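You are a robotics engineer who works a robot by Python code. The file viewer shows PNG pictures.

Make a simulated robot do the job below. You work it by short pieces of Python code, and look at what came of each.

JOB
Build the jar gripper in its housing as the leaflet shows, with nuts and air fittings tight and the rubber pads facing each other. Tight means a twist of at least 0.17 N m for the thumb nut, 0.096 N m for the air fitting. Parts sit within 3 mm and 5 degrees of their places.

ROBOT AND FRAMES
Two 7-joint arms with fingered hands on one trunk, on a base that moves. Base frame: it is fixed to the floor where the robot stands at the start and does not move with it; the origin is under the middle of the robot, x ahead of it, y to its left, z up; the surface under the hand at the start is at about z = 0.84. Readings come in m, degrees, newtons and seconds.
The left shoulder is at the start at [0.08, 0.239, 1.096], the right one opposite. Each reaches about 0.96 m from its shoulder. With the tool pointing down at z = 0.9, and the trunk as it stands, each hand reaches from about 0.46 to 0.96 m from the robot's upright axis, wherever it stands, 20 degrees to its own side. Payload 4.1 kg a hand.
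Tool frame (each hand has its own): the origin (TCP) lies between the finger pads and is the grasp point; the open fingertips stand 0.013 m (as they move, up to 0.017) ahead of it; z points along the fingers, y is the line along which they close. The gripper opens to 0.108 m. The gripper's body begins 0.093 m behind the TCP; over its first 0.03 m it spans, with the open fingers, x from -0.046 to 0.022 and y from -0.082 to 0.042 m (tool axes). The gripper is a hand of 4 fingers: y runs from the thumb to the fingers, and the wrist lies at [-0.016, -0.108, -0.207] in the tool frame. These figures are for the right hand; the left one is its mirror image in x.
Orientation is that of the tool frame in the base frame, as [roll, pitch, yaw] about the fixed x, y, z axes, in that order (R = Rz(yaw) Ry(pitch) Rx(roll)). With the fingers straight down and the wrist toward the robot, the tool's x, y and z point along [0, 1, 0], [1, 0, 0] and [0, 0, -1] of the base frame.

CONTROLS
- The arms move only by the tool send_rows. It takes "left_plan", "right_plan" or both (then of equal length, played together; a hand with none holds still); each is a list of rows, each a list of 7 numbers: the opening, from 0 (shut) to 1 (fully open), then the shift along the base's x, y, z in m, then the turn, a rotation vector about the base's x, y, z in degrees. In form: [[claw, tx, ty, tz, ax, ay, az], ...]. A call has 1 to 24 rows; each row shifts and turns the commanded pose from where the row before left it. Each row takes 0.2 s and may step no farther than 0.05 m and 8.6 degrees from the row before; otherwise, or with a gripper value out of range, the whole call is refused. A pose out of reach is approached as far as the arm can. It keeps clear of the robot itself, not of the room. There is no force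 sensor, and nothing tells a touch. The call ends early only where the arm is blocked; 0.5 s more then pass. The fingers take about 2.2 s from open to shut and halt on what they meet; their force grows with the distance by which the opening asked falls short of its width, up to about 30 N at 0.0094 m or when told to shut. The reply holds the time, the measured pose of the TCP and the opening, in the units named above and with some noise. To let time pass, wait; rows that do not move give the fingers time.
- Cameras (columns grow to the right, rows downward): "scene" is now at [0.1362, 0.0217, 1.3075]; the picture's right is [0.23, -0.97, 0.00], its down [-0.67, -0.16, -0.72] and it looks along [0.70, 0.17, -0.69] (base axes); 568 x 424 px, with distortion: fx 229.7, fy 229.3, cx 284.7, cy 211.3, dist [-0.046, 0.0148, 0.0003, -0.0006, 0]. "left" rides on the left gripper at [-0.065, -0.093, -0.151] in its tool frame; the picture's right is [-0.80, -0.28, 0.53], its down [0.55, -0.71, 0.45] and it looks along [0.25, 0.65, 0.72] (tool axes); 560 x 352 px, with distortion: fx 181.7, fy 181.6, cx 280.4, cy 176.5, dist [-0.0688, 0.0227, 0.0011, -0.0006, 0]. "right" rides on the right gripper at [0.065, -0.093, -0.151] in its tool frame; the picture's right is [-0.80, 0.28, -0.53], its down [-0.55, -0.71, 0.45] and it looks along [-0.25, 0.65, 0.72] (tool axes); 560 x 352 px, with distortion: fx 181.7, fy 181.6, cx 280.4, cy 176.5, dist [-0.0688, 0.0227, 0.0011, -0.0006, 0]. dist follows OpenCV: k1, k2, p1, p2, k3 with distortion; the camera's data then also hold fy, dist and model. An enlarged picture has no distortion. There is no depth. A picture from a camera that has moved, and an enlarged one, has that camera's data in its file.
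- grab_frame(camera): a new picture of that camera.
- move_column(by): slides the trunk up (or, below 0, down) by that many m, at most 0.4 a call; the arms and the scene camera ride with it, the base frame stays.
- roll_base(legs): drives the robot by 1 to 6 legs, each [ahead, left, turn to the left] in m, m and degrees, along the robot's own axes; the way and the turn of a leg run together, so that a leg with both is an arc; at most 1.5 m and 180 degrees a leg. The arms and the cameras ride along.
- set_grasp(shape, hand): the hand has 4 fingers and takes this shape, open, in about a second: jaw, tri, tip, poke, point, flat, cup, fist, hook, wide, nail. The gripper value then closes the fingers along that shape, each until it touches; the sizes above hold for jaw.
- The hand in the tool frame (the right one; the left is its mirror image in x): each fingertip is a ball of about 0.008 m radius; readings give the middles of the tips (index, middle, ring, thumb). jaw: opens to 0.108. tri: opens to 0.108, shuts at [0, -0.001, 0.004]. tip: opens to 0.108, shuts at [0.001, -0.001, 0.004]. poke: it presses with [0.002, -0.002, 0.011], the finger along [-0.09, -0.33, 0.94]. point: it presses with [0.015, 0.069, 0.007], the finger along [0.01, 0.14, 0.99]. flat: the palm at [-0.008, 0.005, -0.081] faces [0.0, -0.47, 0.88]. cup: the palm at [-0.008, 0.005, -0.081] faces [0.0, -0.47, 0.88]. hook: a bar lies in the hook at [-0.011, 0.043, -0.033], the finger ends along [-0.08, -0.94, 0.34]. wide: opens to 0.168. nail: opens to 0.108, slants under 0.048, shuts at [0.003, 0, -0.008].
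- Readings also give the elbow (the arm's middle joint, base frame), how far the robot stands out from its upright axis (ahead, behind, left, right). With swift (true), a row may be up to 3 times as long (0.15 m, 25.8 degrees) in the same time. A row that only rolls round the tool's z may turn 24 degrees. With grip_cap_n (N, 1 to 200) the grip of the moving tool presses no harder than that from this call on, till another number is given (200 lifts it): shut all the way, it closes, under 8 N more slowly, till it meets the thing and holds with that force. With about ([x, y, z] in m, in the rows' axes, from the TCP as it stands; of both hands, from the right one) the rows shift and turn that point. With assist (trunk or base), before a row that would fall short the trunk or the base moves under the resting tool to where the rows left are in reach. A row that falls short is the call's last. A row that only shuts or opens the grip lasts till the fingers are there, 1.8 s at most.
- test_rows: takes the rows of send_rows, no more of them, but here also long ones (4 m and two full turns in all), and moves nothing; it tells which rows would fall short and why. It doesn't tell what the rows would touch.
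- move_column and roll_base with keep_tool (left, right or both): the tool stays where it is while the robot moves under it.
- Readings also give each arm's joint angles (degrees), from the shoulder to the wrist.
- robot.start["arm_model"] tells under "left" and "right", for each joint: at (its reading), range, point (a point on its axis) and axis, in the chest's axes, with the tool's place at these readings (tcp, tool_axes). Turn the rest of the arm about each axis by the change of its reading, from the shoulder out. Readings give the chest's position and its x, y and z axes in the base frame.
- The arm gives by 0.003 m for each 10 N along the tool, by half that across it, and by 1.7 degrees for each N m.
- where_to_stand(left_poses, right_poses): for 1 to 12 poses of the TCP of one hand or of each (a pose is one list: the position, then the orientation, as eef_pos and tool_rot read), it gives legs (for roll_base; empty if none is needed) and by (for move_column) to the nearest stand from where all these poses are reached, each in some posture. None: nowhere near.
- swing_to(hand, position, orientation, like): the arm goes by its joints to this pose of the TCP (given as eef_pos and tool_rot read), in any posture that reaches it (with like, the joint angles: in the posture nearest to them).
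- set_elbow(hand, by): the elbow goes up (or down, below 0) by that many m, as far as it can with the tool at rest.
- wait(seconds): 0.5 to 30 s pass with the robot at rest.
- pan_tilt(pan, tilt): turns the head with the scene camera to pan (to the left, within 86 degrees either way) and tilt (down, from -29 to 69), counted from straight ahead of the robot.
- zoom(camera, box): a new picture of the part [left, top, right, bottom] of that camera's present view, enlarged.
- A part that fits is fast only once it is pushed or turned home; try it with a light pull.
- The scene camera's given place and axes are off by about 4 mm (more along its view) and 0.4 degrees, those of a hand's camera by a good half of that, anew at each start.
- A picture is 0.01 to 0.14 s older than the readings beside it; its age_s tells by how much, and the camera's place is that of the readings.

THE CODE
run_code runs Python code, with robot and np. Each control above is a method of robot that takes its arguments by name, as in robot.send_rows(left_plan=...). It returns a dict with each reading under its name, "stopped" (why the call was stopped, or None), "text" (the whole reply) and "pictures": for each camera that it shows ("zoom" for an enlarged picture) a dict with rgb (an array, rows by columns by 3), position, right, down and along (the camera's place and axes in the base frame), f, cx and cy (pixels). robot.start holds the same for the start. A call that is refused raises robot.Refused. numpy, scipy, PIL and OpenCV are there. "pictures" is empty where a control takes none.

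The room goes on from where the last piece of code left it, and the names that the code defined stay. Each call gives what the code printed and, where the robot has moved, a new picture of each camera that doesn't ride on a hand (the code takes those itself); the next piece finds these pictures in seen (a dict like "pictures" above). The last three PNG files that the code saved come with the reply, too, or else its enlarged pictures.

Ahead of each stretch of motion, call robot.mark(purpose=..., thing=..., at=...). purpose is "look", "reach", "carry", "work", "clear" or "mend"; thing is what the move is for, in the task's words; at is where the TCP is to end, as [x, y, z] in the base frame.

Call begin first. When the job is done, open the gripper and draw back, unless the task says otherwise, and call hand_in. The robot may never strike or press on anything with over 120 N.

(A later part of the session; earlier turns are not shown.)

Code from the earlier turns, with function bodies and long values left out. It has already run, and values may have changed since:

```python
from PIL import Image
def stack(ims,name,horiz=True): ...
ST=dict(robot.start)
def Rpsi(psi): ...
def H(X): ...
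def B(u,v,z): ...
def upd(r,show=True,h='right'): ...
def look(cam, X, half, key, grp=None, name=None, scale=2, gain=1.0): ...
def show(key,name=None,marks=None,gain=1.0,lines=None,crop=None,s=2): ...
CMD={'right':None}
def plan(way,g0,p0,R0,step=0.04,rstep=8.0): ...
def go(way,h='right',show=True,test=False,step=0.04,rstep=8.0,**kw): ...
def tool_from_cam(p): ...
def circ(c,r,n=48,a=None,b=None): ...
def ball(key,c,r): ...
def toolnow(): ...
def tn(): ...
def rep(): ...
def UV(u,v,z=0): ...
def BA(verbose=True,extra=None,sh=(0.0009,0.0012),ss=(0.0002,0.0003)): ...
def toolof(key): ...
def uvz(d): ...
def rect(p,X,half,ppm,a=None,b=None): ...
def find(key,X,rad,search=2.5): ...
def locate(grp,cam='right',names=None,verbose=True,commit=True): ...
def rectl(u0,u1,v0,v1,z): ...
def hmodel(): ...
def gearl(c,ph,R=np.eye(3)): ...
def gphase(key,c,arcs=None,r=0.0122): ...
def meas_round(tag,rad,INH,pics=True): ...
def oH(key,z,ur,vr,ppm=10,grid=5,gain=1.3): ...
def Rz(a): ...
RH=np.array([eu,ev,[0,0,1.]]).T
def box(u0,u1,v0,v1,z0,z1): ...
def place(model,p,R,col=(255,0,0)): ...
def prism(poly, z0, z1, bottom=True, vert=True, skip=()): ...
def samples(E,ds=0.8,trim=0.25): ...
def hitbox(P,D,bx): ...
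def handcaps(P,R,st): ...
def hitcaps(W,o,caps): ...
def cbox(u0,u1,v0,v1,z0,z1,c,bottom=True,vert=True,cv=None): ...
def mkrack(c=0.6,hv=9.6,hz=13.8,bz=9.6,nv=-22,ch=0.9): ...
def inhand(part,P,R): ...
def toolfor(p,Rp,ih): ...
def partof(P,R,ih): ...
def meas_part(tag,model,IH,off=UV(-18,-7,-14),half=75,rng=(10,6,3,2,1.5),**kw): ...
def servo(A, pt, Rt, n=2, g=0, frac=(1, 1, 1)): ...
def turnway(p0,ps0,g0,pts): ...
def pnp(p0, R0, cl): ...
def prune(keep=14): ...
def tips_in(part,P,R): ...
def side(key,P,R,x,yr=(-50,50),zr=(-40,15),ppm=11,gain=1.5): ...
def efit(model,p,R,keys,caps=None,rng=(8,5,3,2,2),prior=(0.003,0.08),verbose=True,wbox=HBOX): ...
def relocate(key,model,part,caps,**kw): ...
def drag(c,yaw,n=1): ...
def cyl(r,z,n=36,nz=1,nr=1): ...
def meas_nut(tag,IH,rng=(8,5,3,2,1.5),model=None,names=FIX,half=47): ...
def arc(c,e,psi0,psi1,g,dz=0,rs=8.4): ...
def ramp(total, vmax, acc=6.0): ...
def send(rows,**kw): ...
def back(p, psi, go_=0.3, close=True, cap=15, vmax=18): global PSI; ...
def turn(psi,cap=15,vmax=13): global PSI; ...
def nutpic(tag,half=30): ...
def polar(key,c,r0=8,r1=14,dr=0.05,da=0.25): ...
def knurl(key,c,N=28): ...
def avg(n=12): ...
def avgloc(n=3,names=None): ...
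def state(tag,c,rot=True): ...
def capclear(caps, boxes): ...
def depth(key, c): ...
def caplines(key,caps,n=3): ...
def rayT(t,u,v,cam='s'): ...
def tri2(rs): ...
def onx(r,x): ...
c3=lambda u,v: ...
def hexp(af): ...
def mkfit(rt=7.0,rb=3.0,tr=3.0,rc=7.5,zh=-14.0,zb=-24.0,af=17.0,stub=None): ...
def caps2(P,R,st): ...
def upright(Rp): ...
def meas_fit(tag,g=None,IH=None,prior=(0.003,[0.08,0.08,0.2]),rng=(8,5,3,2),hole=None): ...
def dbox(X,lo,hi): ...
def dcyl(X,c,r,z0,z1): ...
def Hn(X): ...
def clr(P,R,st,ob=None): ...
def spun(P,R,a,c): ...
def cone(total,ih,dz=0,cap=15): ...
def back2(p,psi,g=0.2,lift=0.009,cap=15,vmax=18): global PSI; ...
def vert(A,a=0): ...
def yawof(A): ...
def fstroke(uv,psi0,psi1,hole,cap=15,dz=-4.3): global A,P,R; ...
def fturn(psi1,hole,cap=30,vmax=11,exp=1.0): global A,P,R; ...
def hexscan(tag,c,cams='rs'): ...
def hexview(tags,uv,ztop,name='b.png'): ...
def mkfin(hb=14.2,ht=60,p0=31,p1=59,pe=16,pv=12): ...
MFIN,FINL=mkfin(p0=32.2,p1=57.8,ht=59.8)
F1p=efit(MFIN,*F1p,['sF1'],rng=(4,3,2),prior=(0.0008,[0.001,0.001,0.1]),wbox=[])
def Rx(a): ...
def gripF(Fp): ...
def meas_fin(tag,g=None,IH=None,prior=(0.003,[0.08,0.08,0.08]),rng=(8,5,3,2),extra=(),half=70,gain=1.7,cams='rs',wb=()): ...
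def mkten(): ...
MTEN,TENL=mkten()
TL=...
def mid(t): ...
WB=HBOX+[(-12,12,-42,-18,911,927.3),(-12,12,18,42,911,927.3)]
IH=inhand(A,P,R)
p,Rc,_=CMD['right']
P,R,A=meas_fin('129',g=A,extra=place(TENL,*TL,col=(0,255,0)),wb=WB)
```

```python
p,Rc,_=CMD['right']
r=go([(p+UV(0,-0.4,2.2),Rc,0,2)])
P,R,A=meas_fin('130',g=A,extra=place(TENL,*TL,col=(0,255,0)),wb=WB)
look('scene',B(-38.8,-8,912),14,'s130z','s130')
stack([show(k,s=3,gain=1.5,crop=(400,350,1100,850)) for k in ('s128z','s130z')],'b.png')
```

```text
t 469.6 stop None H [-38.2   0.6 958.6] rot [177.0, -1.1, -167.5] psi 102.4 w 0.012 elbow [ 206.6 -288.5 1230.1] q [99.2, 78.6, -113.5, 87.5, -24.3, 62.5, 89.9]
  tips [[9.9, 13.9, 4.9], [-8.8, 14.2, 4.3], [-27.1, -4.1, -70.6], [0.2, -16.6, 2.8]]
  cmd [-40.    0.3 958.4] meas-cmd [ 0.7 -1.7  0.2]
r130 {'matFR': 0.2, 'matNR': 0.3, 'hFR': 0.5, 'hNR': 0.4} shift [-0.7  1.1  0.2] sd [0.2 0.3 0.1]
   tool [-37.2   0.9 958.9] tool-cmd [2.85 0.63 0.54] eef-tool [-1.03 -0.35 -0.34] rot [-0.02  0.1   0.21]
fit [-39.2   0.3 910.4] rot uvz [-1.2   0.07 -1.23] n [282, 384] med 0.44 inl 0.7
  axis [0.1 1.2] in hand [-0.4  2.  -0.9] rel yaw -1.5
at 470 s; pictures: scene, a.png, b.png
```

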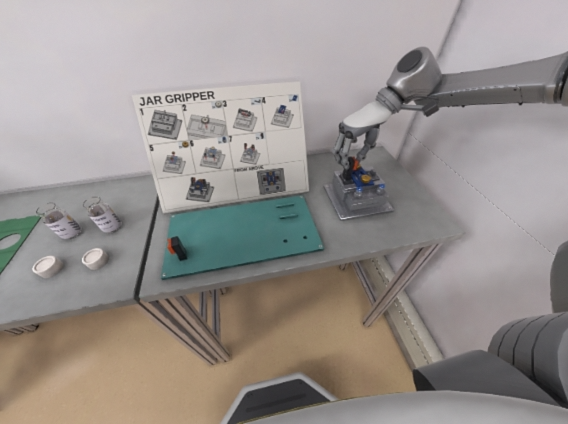

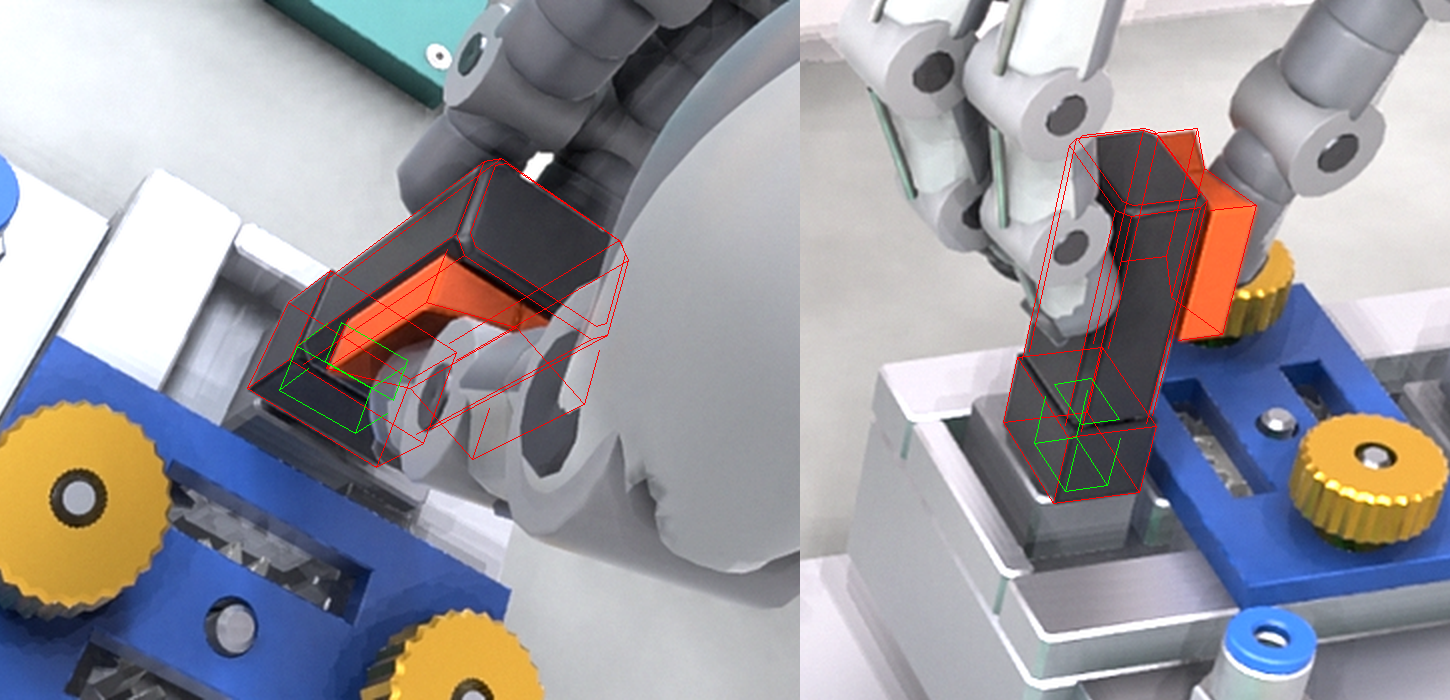

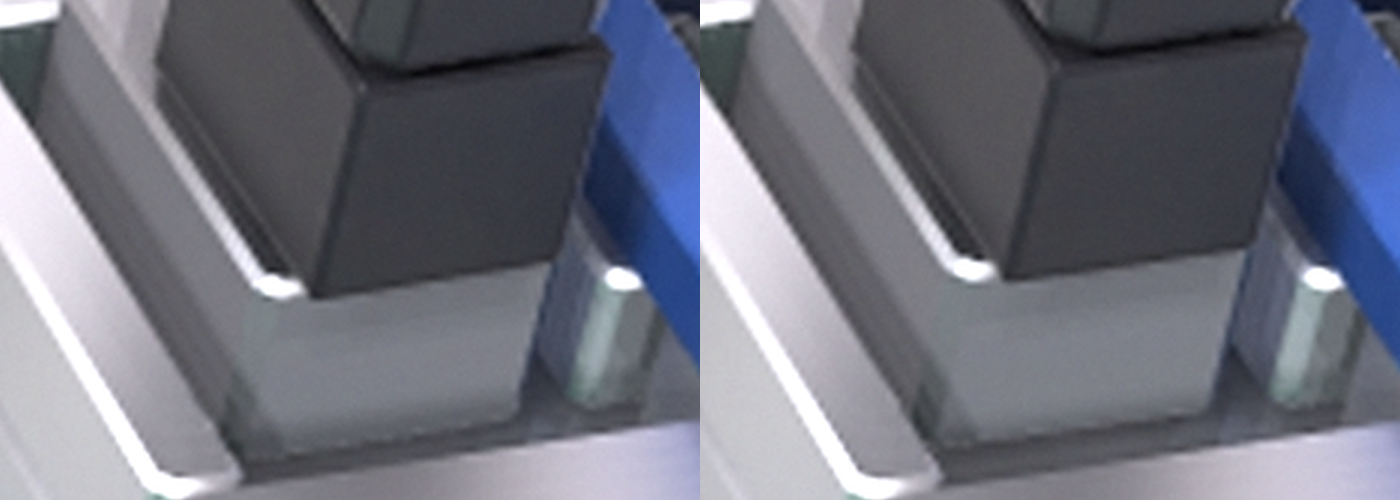

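```python
p,Rc,_=CMD['right']
robot.mark(purpose='clear',thing='black finger',at=list(map(float,B(-40,0,995))))
r=go([(p+UV(0.2,-0.6,-4.2),Rc,0,2)],show=False)
r=send([[0.32,0,0,0,0,0,0]]);CMD['right']=(*CMD['right'][:2],0.32);upd(r)
P,R,AL=meas_fin('131',g=(B(-38.9,0.2,909.6),RH),extra=place(TENL,*TL,col=(0,255,0)),wb=WB);Image.open('a.png').save('b.png')
pg,Rg,psg=gripF(F1p);print(H(pg),psg)
OFF=UV(-1.1,1.5,-2.0)
p,Rc,_=CMD['right']
way=[(p+UV(0,0,33),Rc,0.32),(p+UV(-15,-10,46),Rpsi(-249),0.32),(B(-215,-70,990),Rpsi(-165),0.34),(B(-420,-115,958),Rpsi(-82),0.35),(pg+OFF+UV(10,1,45),Rg,0.35),(pg+OFF+UV(0,0,29),Rg,0.35,2)]
go(way+[(pg+OFF,Rg,0.35)],test=True,rstep=8.55,step=0.045)
```

```text
t 472.2 stop None H [-36.2   0.  957.8] rot [177.1, -1.0, -167.6] psi 102.3 w 0.0353 elbow [ 206.6 -288.5 1230.1] q [99.0, 78.6, -113.5, 87.5, -24.3, 62.3, 89.8]
  tips [[8.3, 24.8, 3.4], [-9.6, 25.1, 4.6], [-26.7, -7.1, -60.0], [-1.7, -26.1, 3.1]]
r131 {'matFR': 1.0, 'matNR': 0.3, 'matFL': 0.4, 'matNL': 0.1, 'hFR': 0.7, 'hNR': 0.6} shift [ 0.7 -0.7  0.2] sd [0.2 0.2 0.1]
   tool [-36.9   0.1 957.4] tool-cmd [2.9  0.45 3.23] eef-tool [ 0.75 -0.12  0.37] rot [-0.11  0.11  0.15]
fit [-38.3  -0.1 909.6] rot uvz [-0.14 -0.05 -0.93] n [357, 436] med 0.45 inl 0.69
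  axis [-0.1  0.1] in hand [ 0.1  1.5 -1.6] rel yaw -1.1
[-482.6 -121.6  898.4] -68.78264839802765
28 every row is in reach
right fingertips at the last pose, as now bent (base frame): [[0.477, 0.324, 0.949], [0.46, 0.32, 0.949], [0.434, 0.348, 1.013], [0.454, 0.371, 0.949]]
at 472 s; pictures: scene, a.png, b.png
```

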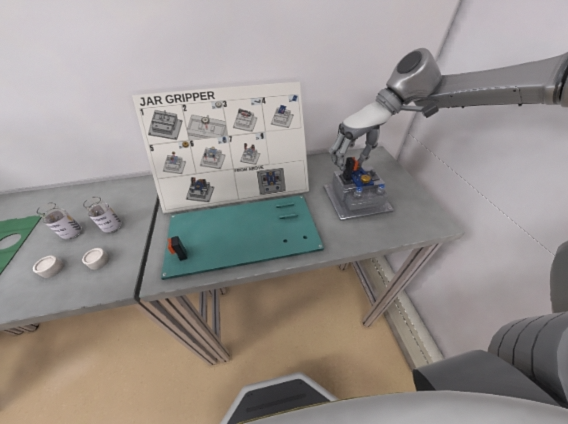

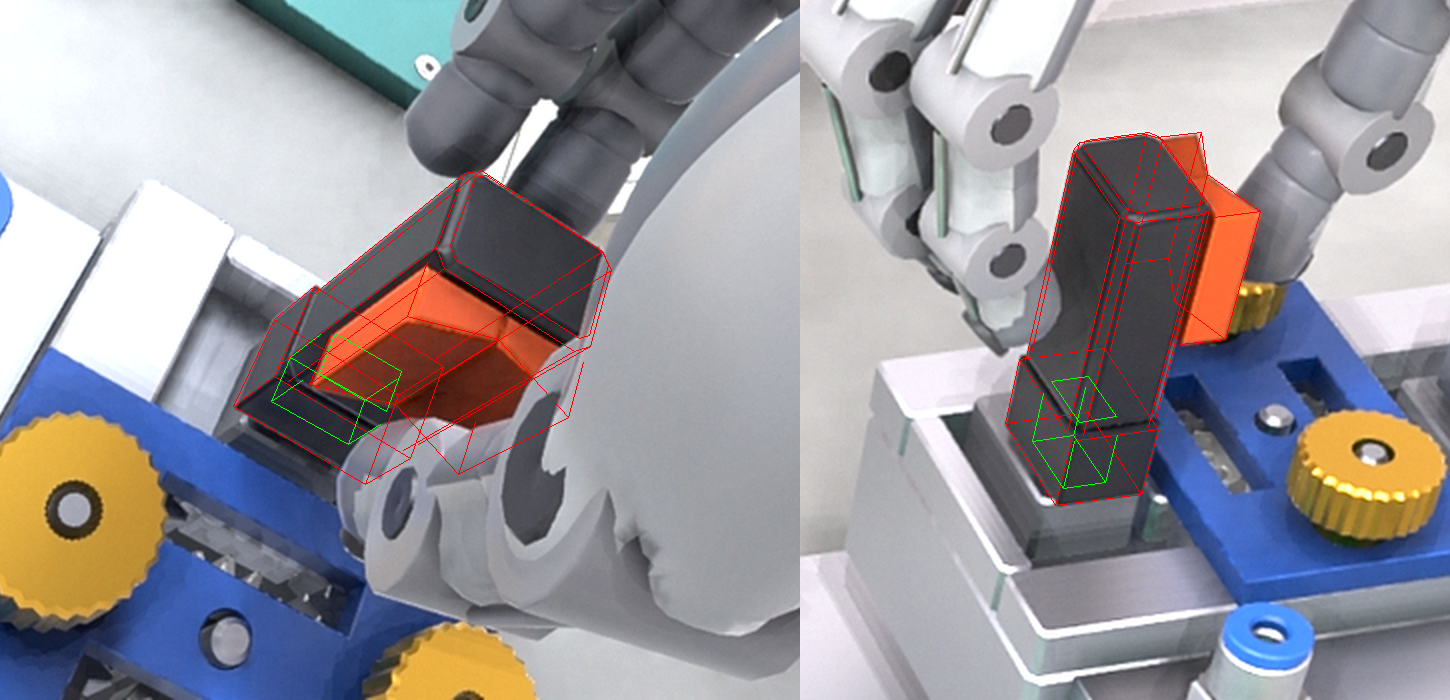

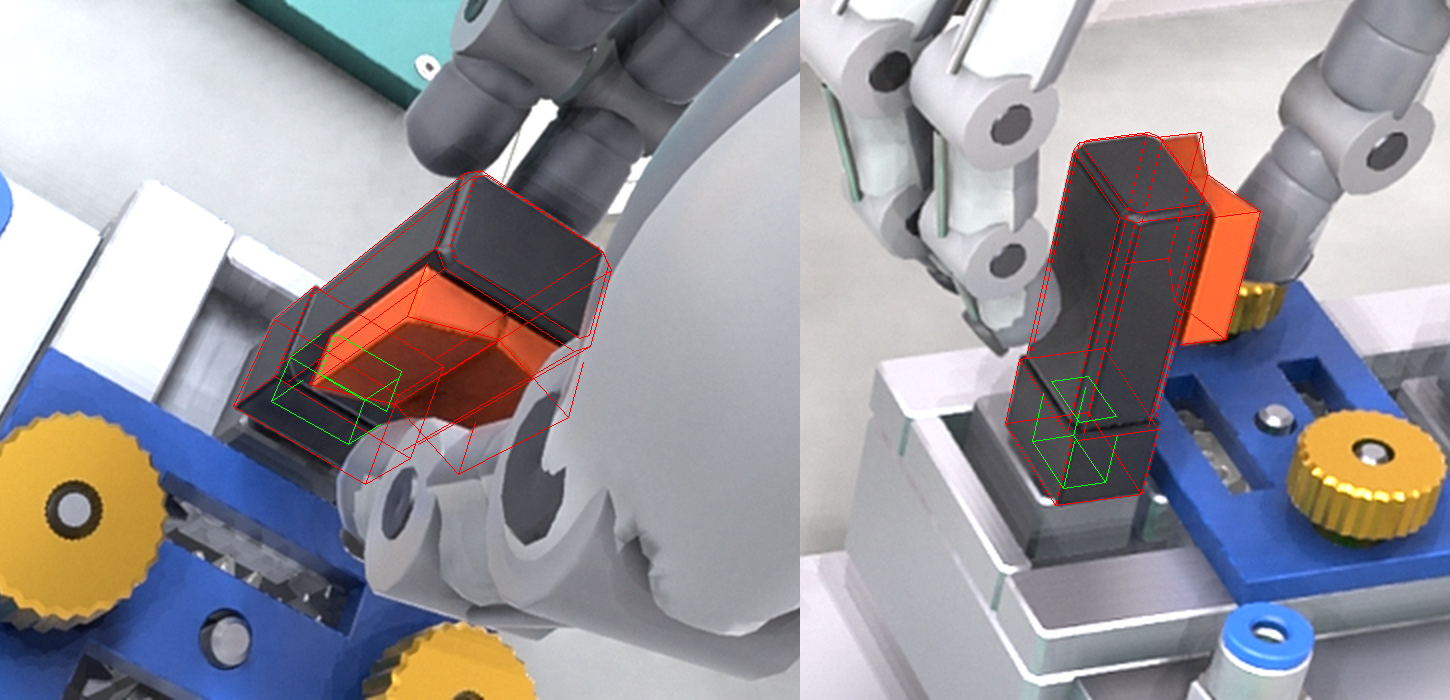

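```python
way[-1]=way[-1][:3]
print(len(plan(way,0.32,*CMD['right'][:2],0.045,8.55)[0]))
robot.mark(purpose='reach',thing='second black finger',at=list(map(float,pg)))
r=go(way,rstep=8.55,step=0.045)
P,R,A=meas_fin('132',g=F1p,prior=(0.002,[0.001,0.001,0.05]),rng=(6,4,3,2))
print(tips_in(A,P,R),tips_in(F1p,P,R))
```

```text
26
t 478.5 stop None H [-481.7 -120.1  930.4] rot [177.4, 0.3, 21.2] psi -68.8 w 0.0378 elbow [-289. -191. 1258.] q [122.0, 0.5, -102.7, 66.8, -63.6, 104.0, -21.2]
  tips [[9.4, 26.1, 4.1], [-8.7, 27.2, 4.6], [-26.7, -7.1, -60.0], [-1.6, -26.9, 3.3]]
  cmd [-483.7 -120.1  925.4] meas-cmd [ 0.4 -1.9  5. ]
r132 {'matFR': 0.5, 'matFL': 0.6, 'matNL': 1.0, 'hFL': 0.5, 'hNL': 0.7} shift [0.  0.2 0.4] sd [0.3 0.2 0.2]
   tool [-482.9 -120.3  929.9] tool-cmd [ 0.76 -0.24  4.49] eef-tool [1.17 0.18 0.53] rot [-0.25  0.07 -0.03]
fit [-480.4 -121.9  849.7] rot uvz [   0.01   -0.   -171.13] n [352, 443] med 0.46 inl 0.67
  axis [-0. -0.] in hand [-1.9  0.8 30.7] rel yaw -0.1
[array([-24. , -11.4,  77.2]), array([-25.2,   6.7,  76.9]), array([29. , -0.3, 75.6])] [array([-24.3, -10.7,  78.1]), array([-25.4,   7.4,  77.7]), array([28.7,  0.3, 76.4])]
at 478 s; pictures: scene, a.png
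```

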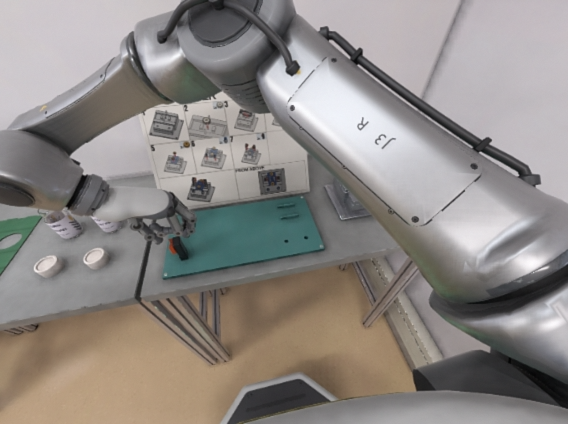

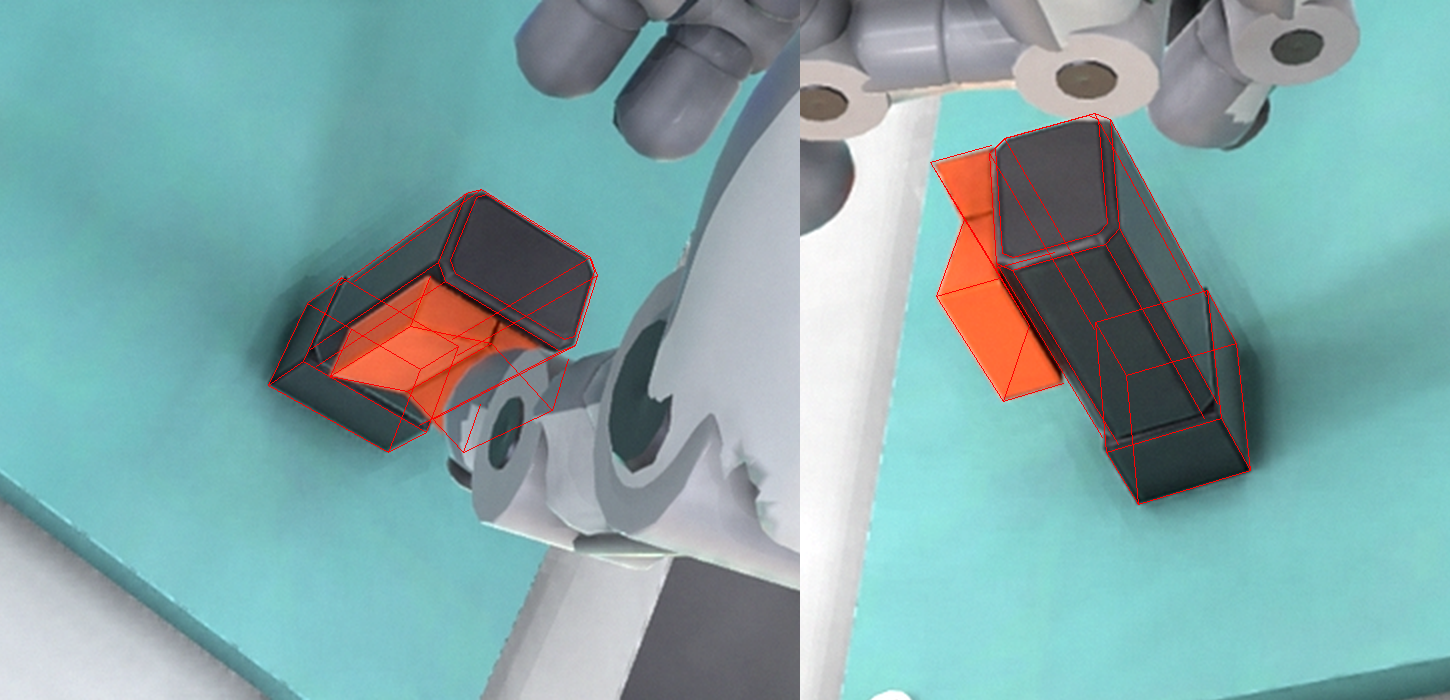

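```python
pc=B(-483.3,-121.6,895.8)
r=go([(pc+[0,0,0.010],Rg,0.33),(pc,Rg,0.30,2)],step=0.012)
P,R,A=meas_fin('133',g=F1p,prior=(0.002,[0.001,0.001,0.05]),rng=(6,4,3,2))
print(tips_in(A,P,R),tips_in(F1p,P,R))
```

```text
t 480.2 stop None H [-482.7 -122.9  900.3] rot [177.3, 0.2, 21.2] psi -68.8 w 0.0323 elbow [-291.5 -186.3 1244.9] q [120.3, -1.0, -104.7, 67.3, -63.9, 101.2, -19.8]
  tips [[9.1, 23.2, 4.3], [-9.7, 24.5, 3.7], [-26.7, -7.1, -60.0], [-1.9, -24.4, 3.4]]
  cmd [-483.3 -121.6  895.8] meas-cmd [-1.1 -0.9  4.5]
r133 {'matFR': 1.1, 'matFL': 0.6, 'matNL': 0.4, 'hFL': 0.3, 'hNL': 0.2, 'hNR': 0.5} shift [0.3 0.3 1.4] sd [0.2 0.2 0.1]
   tool [-482.2 -122.8  899.8] tool-cmd [ 1.09 -1.21  4.03] eef-tool [-0.44 -0.11  0.47] rot [-0.15 -0.04  0.01]
fit [-480.5 -121.7  849.7] rot uvz [  -0.01   -0.   -171.55] n [360, 261] med 0.6 inl 0.66
  axis [-0.  0.] in hand [0.8 1.8 0.7] rel yaw -0.6
[array([-21.4,  -8.5,  46.9]), array([-22.9,  10.3,  47.6]), array([26. ,  3. , 45.6])] [array([-21.7,  -7.8,  47.7]), array([-23. ,  11. ,  48.4]), array([25.8,  3.2, 46.4])]
at 480 s; pictures: scene, a.png
```

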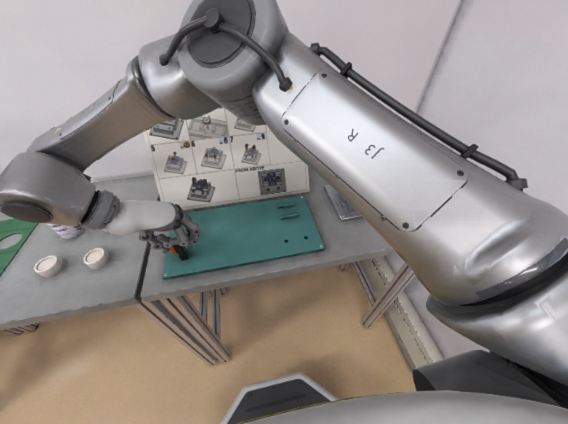

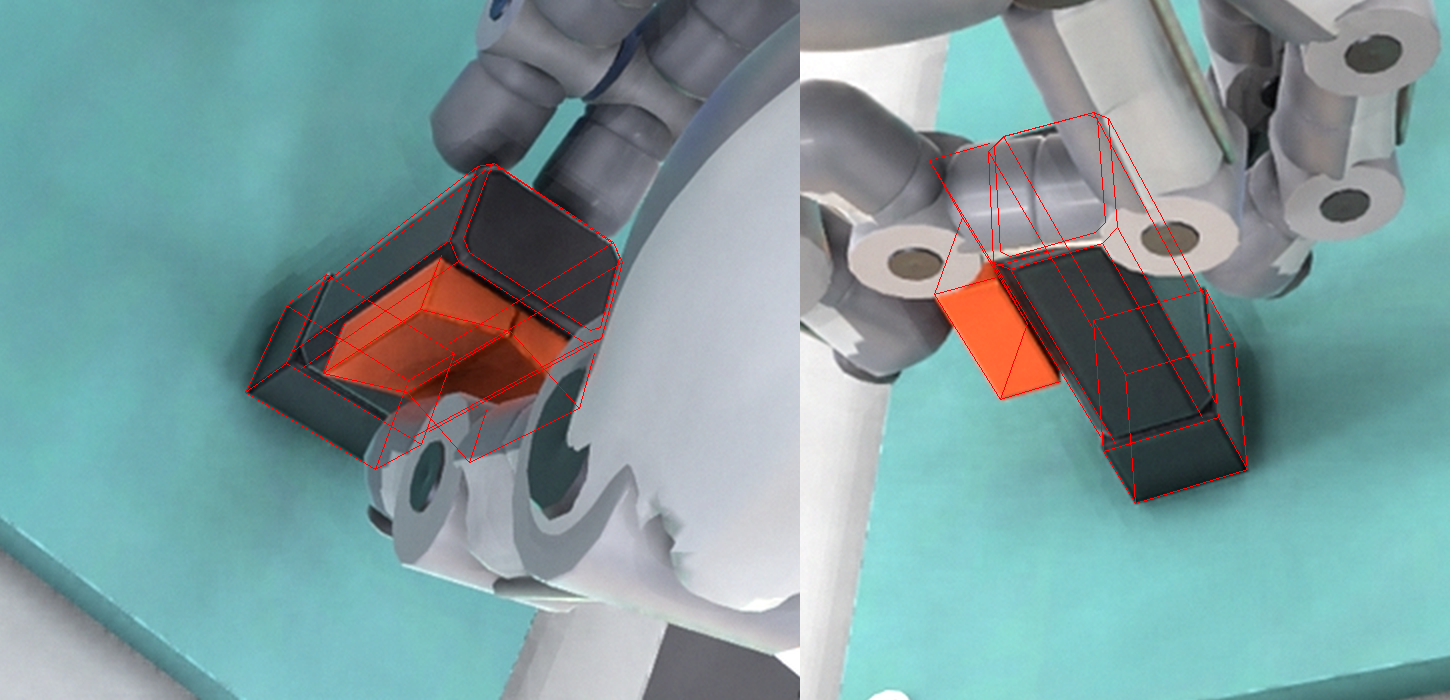

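```python
pc=pc+UV(-0.7,1.0,-1.3)
r=go([(pc,Rg,0.28,1)],show=False)
r=send([[0,0,0,0,0,0,0]],grip_cap_n=20);CMD['right']=(*CMD['right'][:2],0);upd(r)
assert 0.011<ST['right_grip_width']<0.022
P,R,A=meas_fin('134',g=F1p,rng=(6,4,3,2));print(tips_in(A,P,R))
IH=inhand(A,P,R)
pt,Rt=toolfor(B(39.5,0,934),RH@Rz(180),IH);print(H(pt),np.degrees(np.arctan2(Rt[1,1],Rt[0,1])))
OFF=UV(-1.3,0.9,-2.2)
way=[(pc+[0,0,0.008],Rg,0),(pc+[0,0,0.04],Rg,0),(pc+UV(30,5,70),Rg,0),(B(-330,-105,992),Rg,0),(B(-20,-62,1000),Rt,0),(B(25,-28,998),Rt,0),(pt+OFF+UV(-1,-5,8),Rt,0),(pt+OFF,Rt,0,2)]
go(way,test=True,step=0.045)
```

```text
t 481.9 stop None H [-482.3 -121.9  898.3] rot [177.4, 0.3, 21.3] psi -68.7 w 0.0165 elbow [-295.2 -187.4 1240.5] q [120.1, -1.3, -104.8, 66.9, -64.0, 101.1, -20.0]
  tips [[9.3, 16.9, 4.4], [-9.1, 16.2, 4.1], [-26.7, -8.3, -61.3], [-0.7, -16.3, 2.7]]
r134 {'matFR': 1.0, 'matFL': 0.8, 'matNL': 0.6, 'hFL': 0.4, 'hNL': 0.6, 'hNR': 1.1} shift [ 0.4 -0.6  1.3] sd [0.2 0.2 0.1]
   tool [-483.2 -121.6  898.1] tool-cmd [ 0.8  -1.03  3.6 ] eef-tool [ 0.87 -0.24  0.2 ] rot [-0.17  0.06  0.  ]
fit [-479.5 -121.9  850.2] rot uvz [  -0.7    -1.08 -172.94] n [270, 210] med 0.58 inl 0.6
  axis [-1.1  0.7] in hand [-0.1  2.8 -1.4] rel yaw -1.9
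[array([-13.9, -10. ,  44.2]), array([-13.9,   8.4,  44.3]), array([18.9,  1.2, 44.8])]
[ 36.7   0.  982. ] -75.87297909598006
18 every row is in reach
right fingertips at the last pose, as now bent (base frame): [[0.692, -0.115, 0.979], [0.675, -0.118, 0.979], [0.65, -0.098, 1.043], [0.676, -0.085, 0.979]]
at 482 s; pictures: scene, a.png
```

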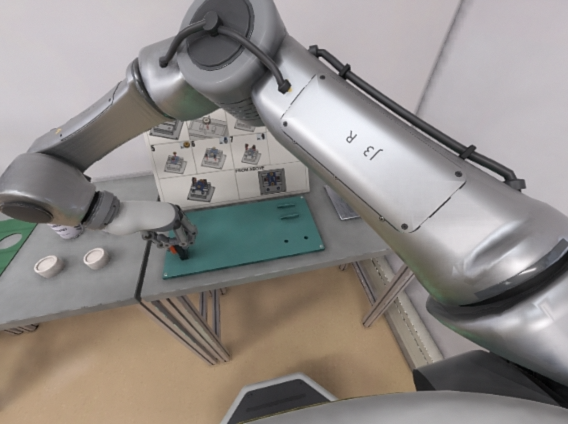

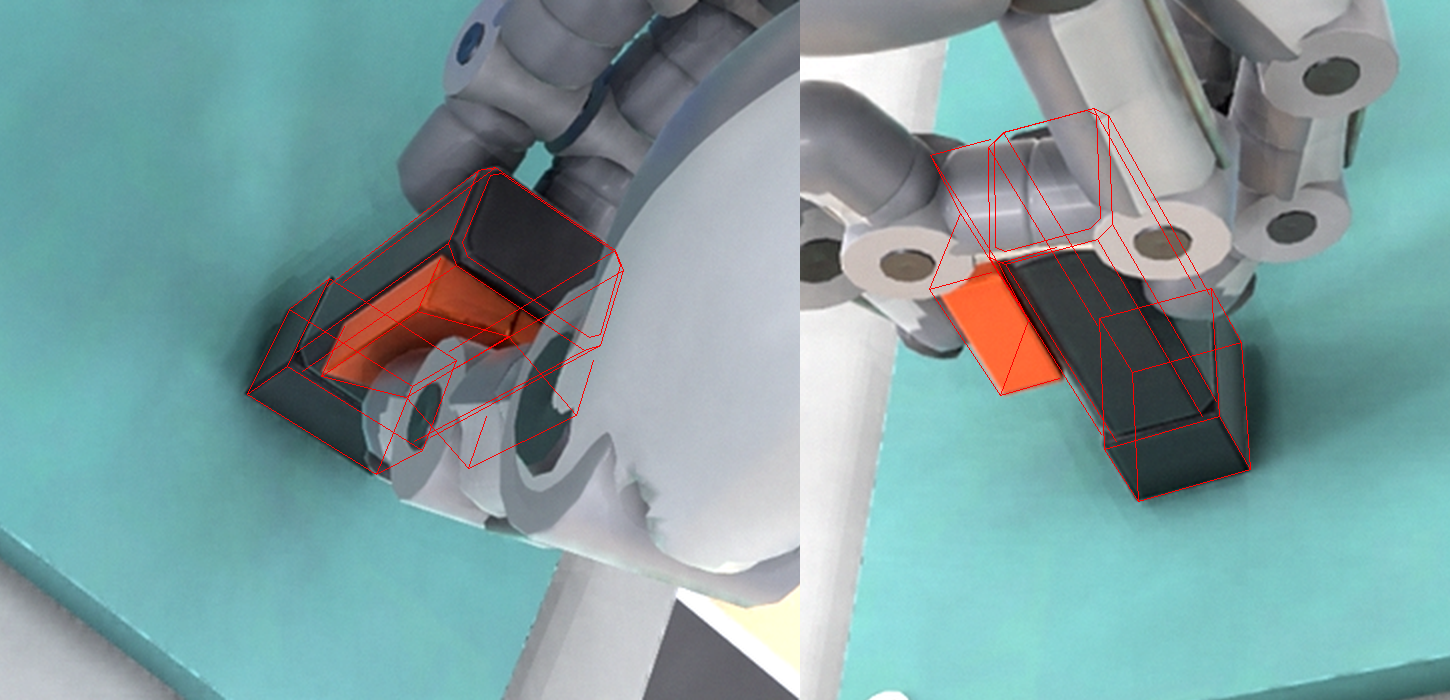

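```python
robot.mark(purpose='carry',thing='second black finger',at=list(map(float,B(37,0,957))))
r=go(way,step=0.045)
TR=(B(39.4,0,908.7),RH)
WB2=WB+[(-46.5,-30.3,-12,12,909,969.5),(-30.3,-22.3,-12,12,941,967.5)]
P,R,A=meas_fin('135',IH=IH,extra=place(TENL,*TR,col=(0,255,0)),wb=WB2);print(tips_in(A,P,R))
look('scene',B(39.4,0,918),16,'s135z','s135')
TR=efit(MTEN,*TR,['s135z'],caps2(P,R,ST),rng=(5,3,2),prior=(np.array([0.002,0.002,0.0002]),[0.001,0.001,0.03]),wbox=WB2[-4:]+[(31,48,-12,12,H(A[0])[2],990)])
show('s135z','b.png',s=2,gain=1.4,lines=place(TENL,*TR,col=(0,255,0)))
```

```text
t 486.0 stop None H [ 37.7   1.4 981.3] rot [178.0, -0.5, 14.2] psi -75.8 w 0.0162 elbow [ 127.4 -255.5 1317.3] q [119.0, 66.4, -120.9, 95.7, -90.0, 93.0, -50.7]
  tips [[9.1, 16.1, 4.6], [-9.1, 16.2, 4.1], [-27.3, -3.9, -69.9], [0.7, -14.5, 3.5]]
  cmd [ 35.4   0.9 979.8] meas-cmd [ 0.9 -2.1  1.5]
r135 {'hFL': 0.1, 'hFR': 0.1} shift [0.5 0.8 0.2] sd [0.3 0.3 0.3]
   tool [ 37.9   0.5 981.5] tool-cmd [ 2.46 -0.47  1.67] eef-tool [-0.23  0.96 -0.17] rot [-0.14 -0.02 -0.03]
fit [ 40.4   0.7 933.6] rot uvz [  -0.63    1.01 -179.4 ] n [284, 323] med 0.55 inl 0.62
  axis [1.  0.6] in hand [ 0.7  3.5 -1.5] rel yaw -1.3
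[array([-12.7,  -8.9,  44.3]), array([-13.2,   9.3,  44.4]), array([17.7,  0.2, 43.7])]
fit [ 40.1   0.1 908.7] rot uvz [-0.    0.   -0.25] n [88] med 0.24 inl 0.88
at 486 s; pictures: scene, a.png, b.png
```

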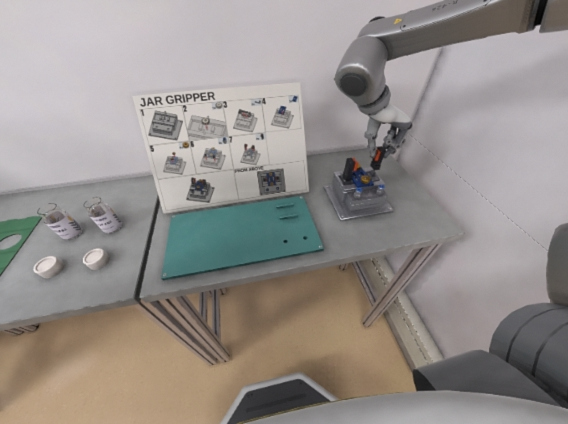

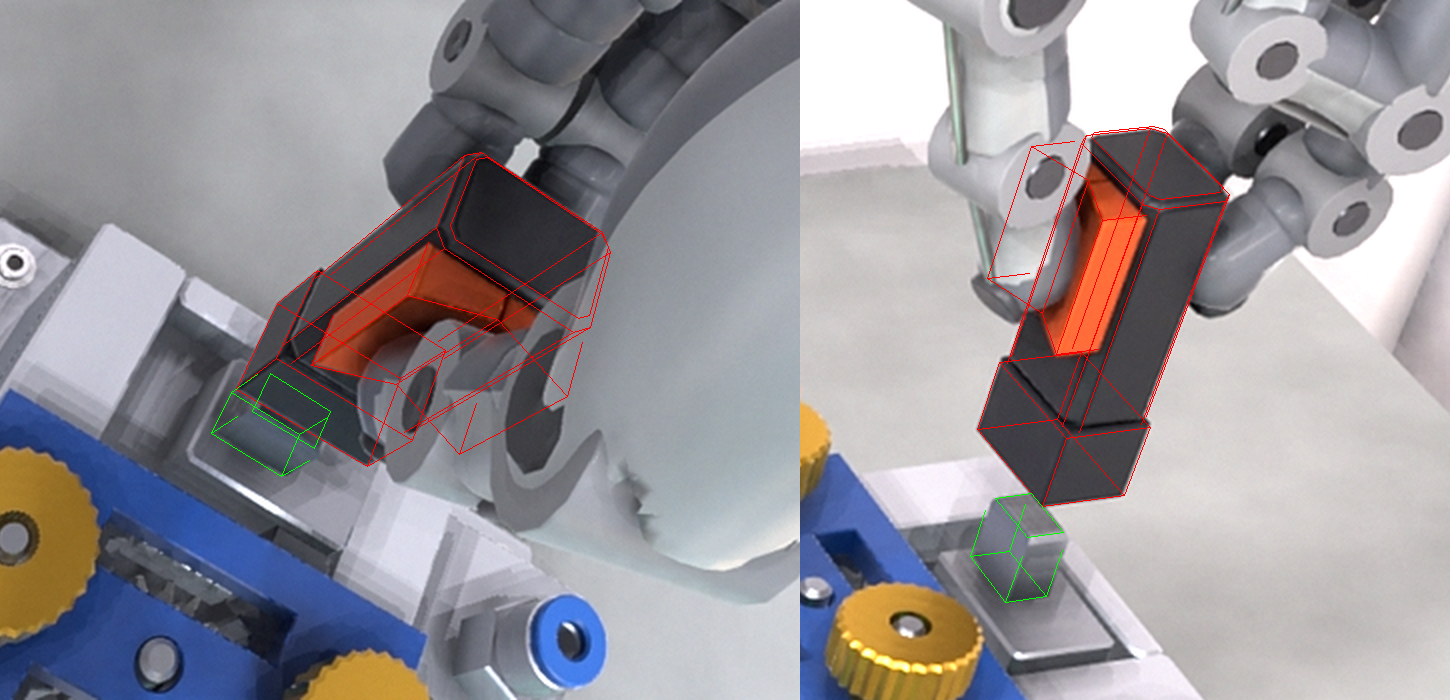

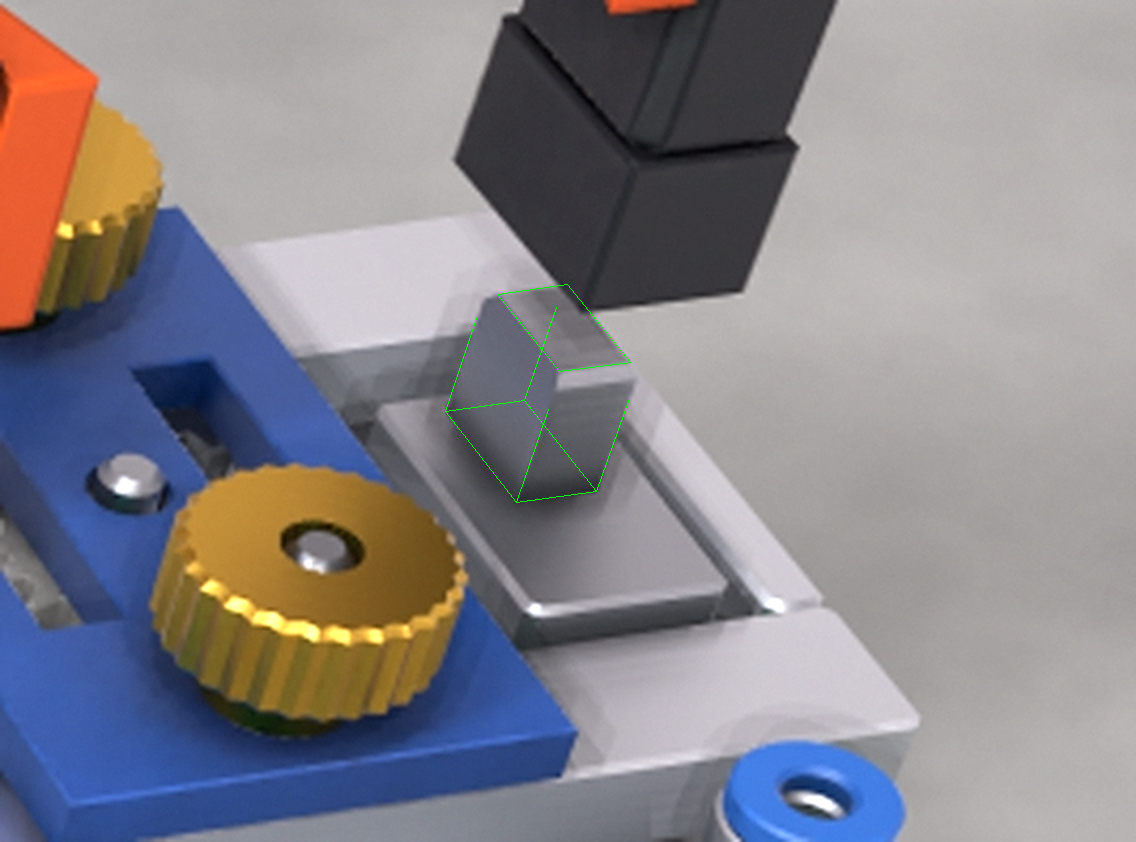

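```python
IH=inhand(A,P,R)
p,Rc,_=CMD['right']
r=go([(p+UV(-0.4,-0.5,-9.2),Rc,0,3)])
P,R,A=meas_fin('136',IH=IH,extra=place(TENL,*TR,col=(0,255,0)),wb=WB2)
```

```text
t 487.1 stop None H [ 37.3   1.3 974.4] rot [178.0, -0.6, 14.2] psi -75.8 w 0.0157 elbow [ 126.4 -254.5 1311.2] q [118.2, 66.2, -120.9, 95.9, -90.4, 92.5, -50.0]
  tips [[9.1, 16.1, 4.6], [-9.1, 16.2, 4.1], [-27.3, -3.9, -69.9], [0.7, -14.5, 3.5]]
  cmd [ 35.    0.4 970.6] meas-cmd [ 1.3 -2.1  3.8]
r136 {'hFL': 0.2, 'hFR': 0.5} shift [-1.3  0.9 -0. ] sd [0.3 0.3 0.2]
   tool [ 37.3   0.5 973.6] tool-cmd [2.28 0.03 3.04] eef-tool [0.01 0.82 0.76] rot [-0.21  0.   -0.1 ]
fit [ 40.5   0.6 925.4] rot uvz [  -0.54    0.58 -179.57] n [285, 324] med 0.49 inl 0.68
  axis [0.6 0.5] in hand [ 0.5  3.7 -1.1] rel yaw -1.4
at 487 s; pictures: scene, a.png
```

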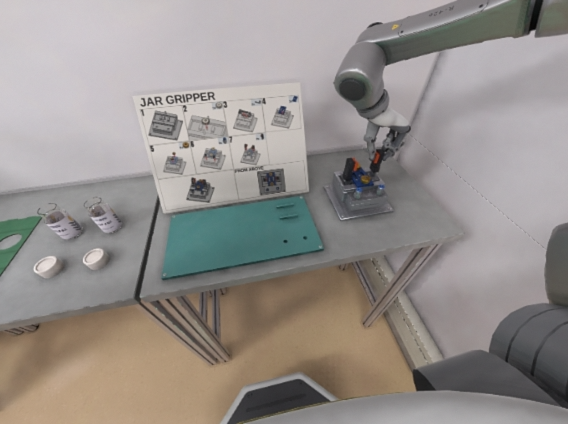

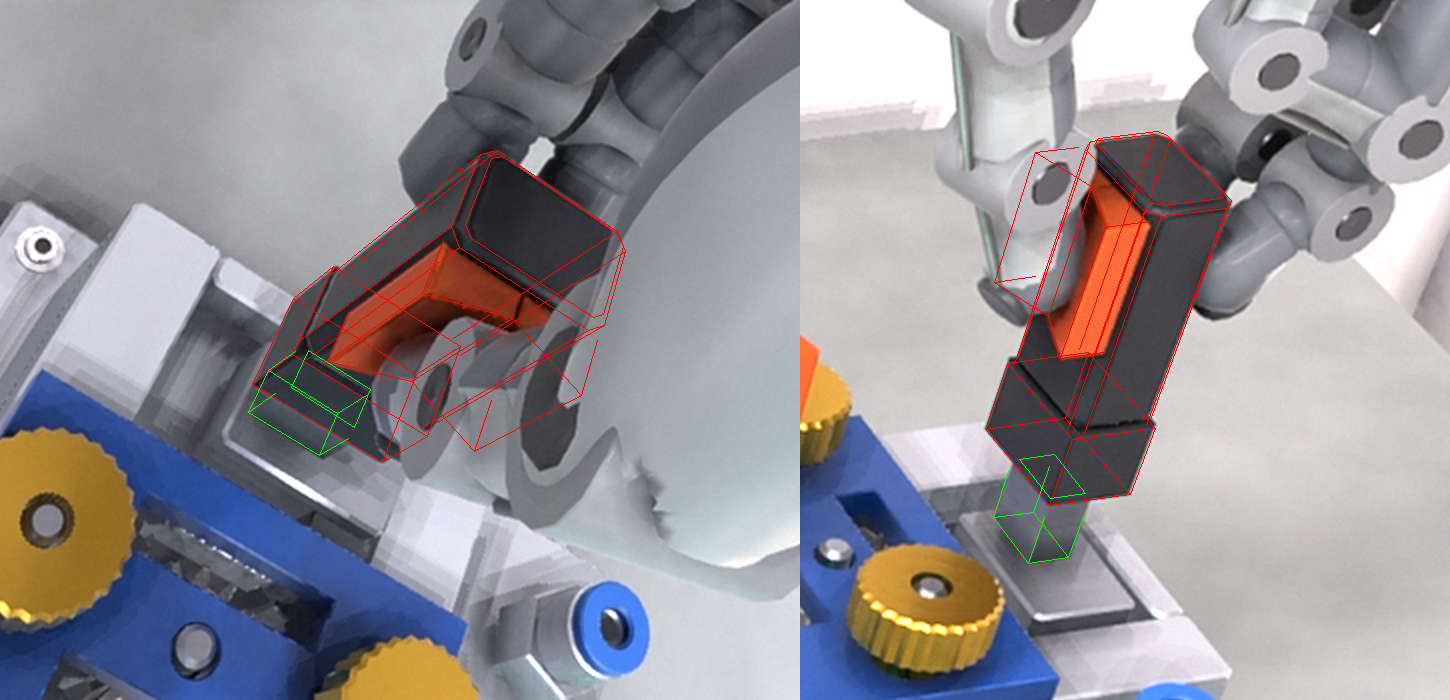

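```python
IH=inhand(A,P,R)
p,Rc,_=CMD['right']
r=go([(p+UV(-0.4,-0.5,-1),Rc,0,1),(p+UV(-0.4,-0.5,-9.5),Rc,0,4)])
P,R,A=meas_fin('137',IH=IH,extra=place(TENL,*TR,col=(0,255,0)),wb=WB2)
```

```text
t 488.6 stop None H [ 37.5   0.  964.4] rot [178.0, -0.6, 14.2] psi -75.8 w 0.0156 elbow [ 127.1 -251.4 1308.7] q [117.3, 65.9, -121.0, 96.4, -90.7, 91.8, -49.0]
  tips [[9.1, 16.1, 4.6], [-9.1, 16.2, 4.1], [-27.3, -3.9, -69.9], [0.7, -14.5, 3.5]]
  cmd [ 34.6  -0.1 961.1] meas-cmd [ 0.7 -2.7  3.3]
r137 {'hFL': 0.2, 'hFR': 0.4} shift [ 0.1 -0.4 -0.6] sd [0.3 0.3 0.2]
   tool [ 36.6  -0.5 964.1] tool-cmd [ 1.98 -0.44  3.02] eef-tool [0.85 0.54 0.27] rot [-0.15  0.03 -0.06]
fit [ 39.8  -0.3 915.9] rot uvz [  -0.56    0.58 -179.62] n [275, 306] med 0.52 inl 0.63
  axis [0.6 0.6] in hand [ 0.5  3.7 -1.1] rel yaw -1.5
at 489 s; pictures: scene, a.png
```

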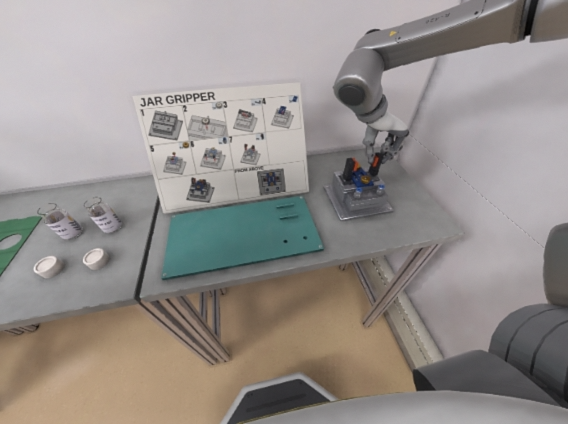

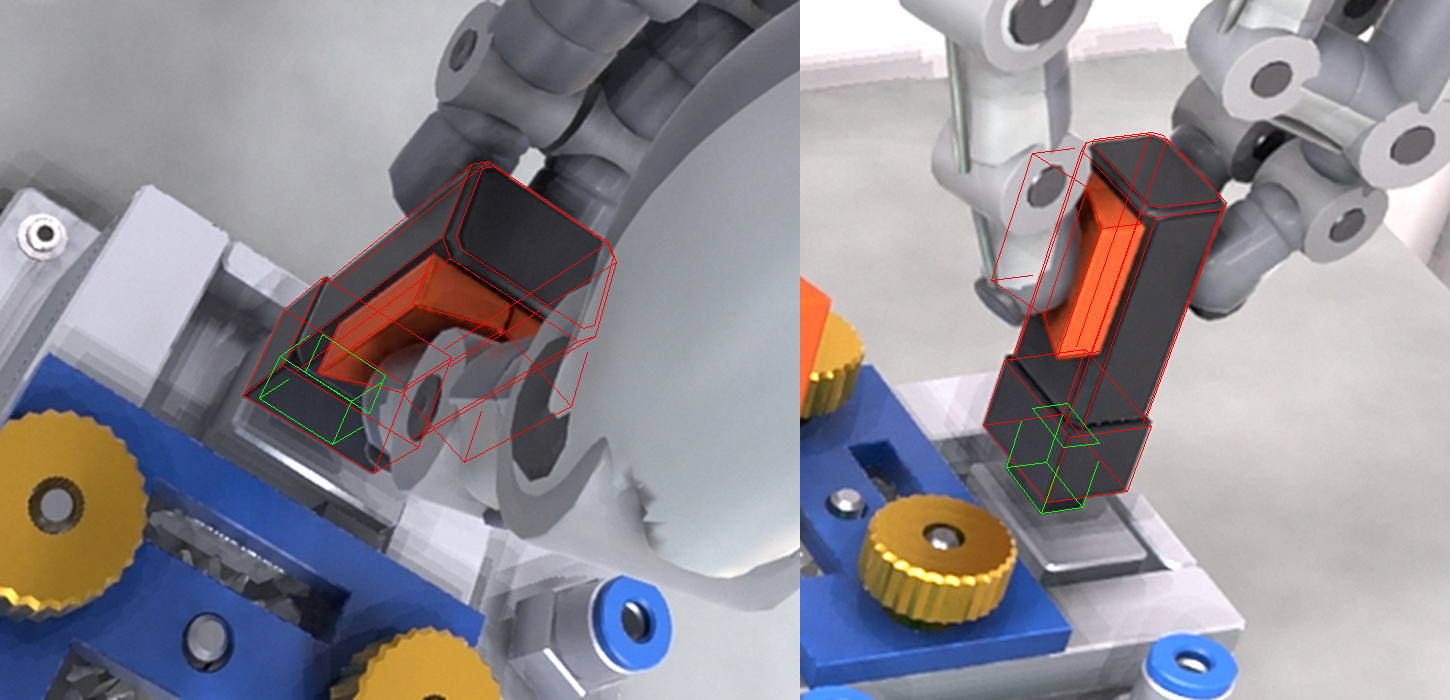

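```python
p,Rc,_=CMD['right']
robot.mark(purpose='work',thing='second black finger',at=list(map(float,B(37,0,957))))
r=go([(p+UV(0.3,0.0,-12.3),Rc,0,6)],grip_cap_n=26)
P,R,A=meas_fin('138',g=(B(40,0,909.7),A[1]),extra=place(TENL,*TR,col=(0,255,0)),wb=WB2)
look('scene',B(40,-8,912),14,'s138z','s138');show('s138z','b.png',s=2,gain=1.5)
```

```text
t 490.3 stop None H [ 37.2   0.4 957.3] rot [178.0, -0.7, 13.9] psi -76.1 w 0.0148 elbow [ 120.3 -247.7 1308.6] q [117.4, 65.2, -122.3, 96.4, -90.6, 90.5, -48.3]
  tips [[9.1, 16.1, 4.6], [-10.2, 14.9, 4.5], [-27.3, -3.9, -69.9], [0.7, -14.5, 3.5]]
  cmd [ 34.9  -0.1 948.8] meas-cmd [ 0.9 -2.2  8.5]
r138 {'hFL': 0.2, 'hFR': 0.2} shift [-0.5  0.1  0.2] sd [0.3 0.3 0.2]
   tool [ 36.4  -0.7 957.2] tool-cmd [ 1.41 -0.67  8.35] eef-tool [0.89 1.13 0.15] rot [-0.3  -0.26 -0.09]
fit [ 39.4  -0.6 909.7] rot uvz [ -0.27   0.23 179.41] n [283, 314] med 0.49 inl 0.61
  axis [0.2 0.3] in hand [ 0.3  3.3 -2. ] rel yaw -2.5
at 490 s; pictures: scene, a.png, b.png
```

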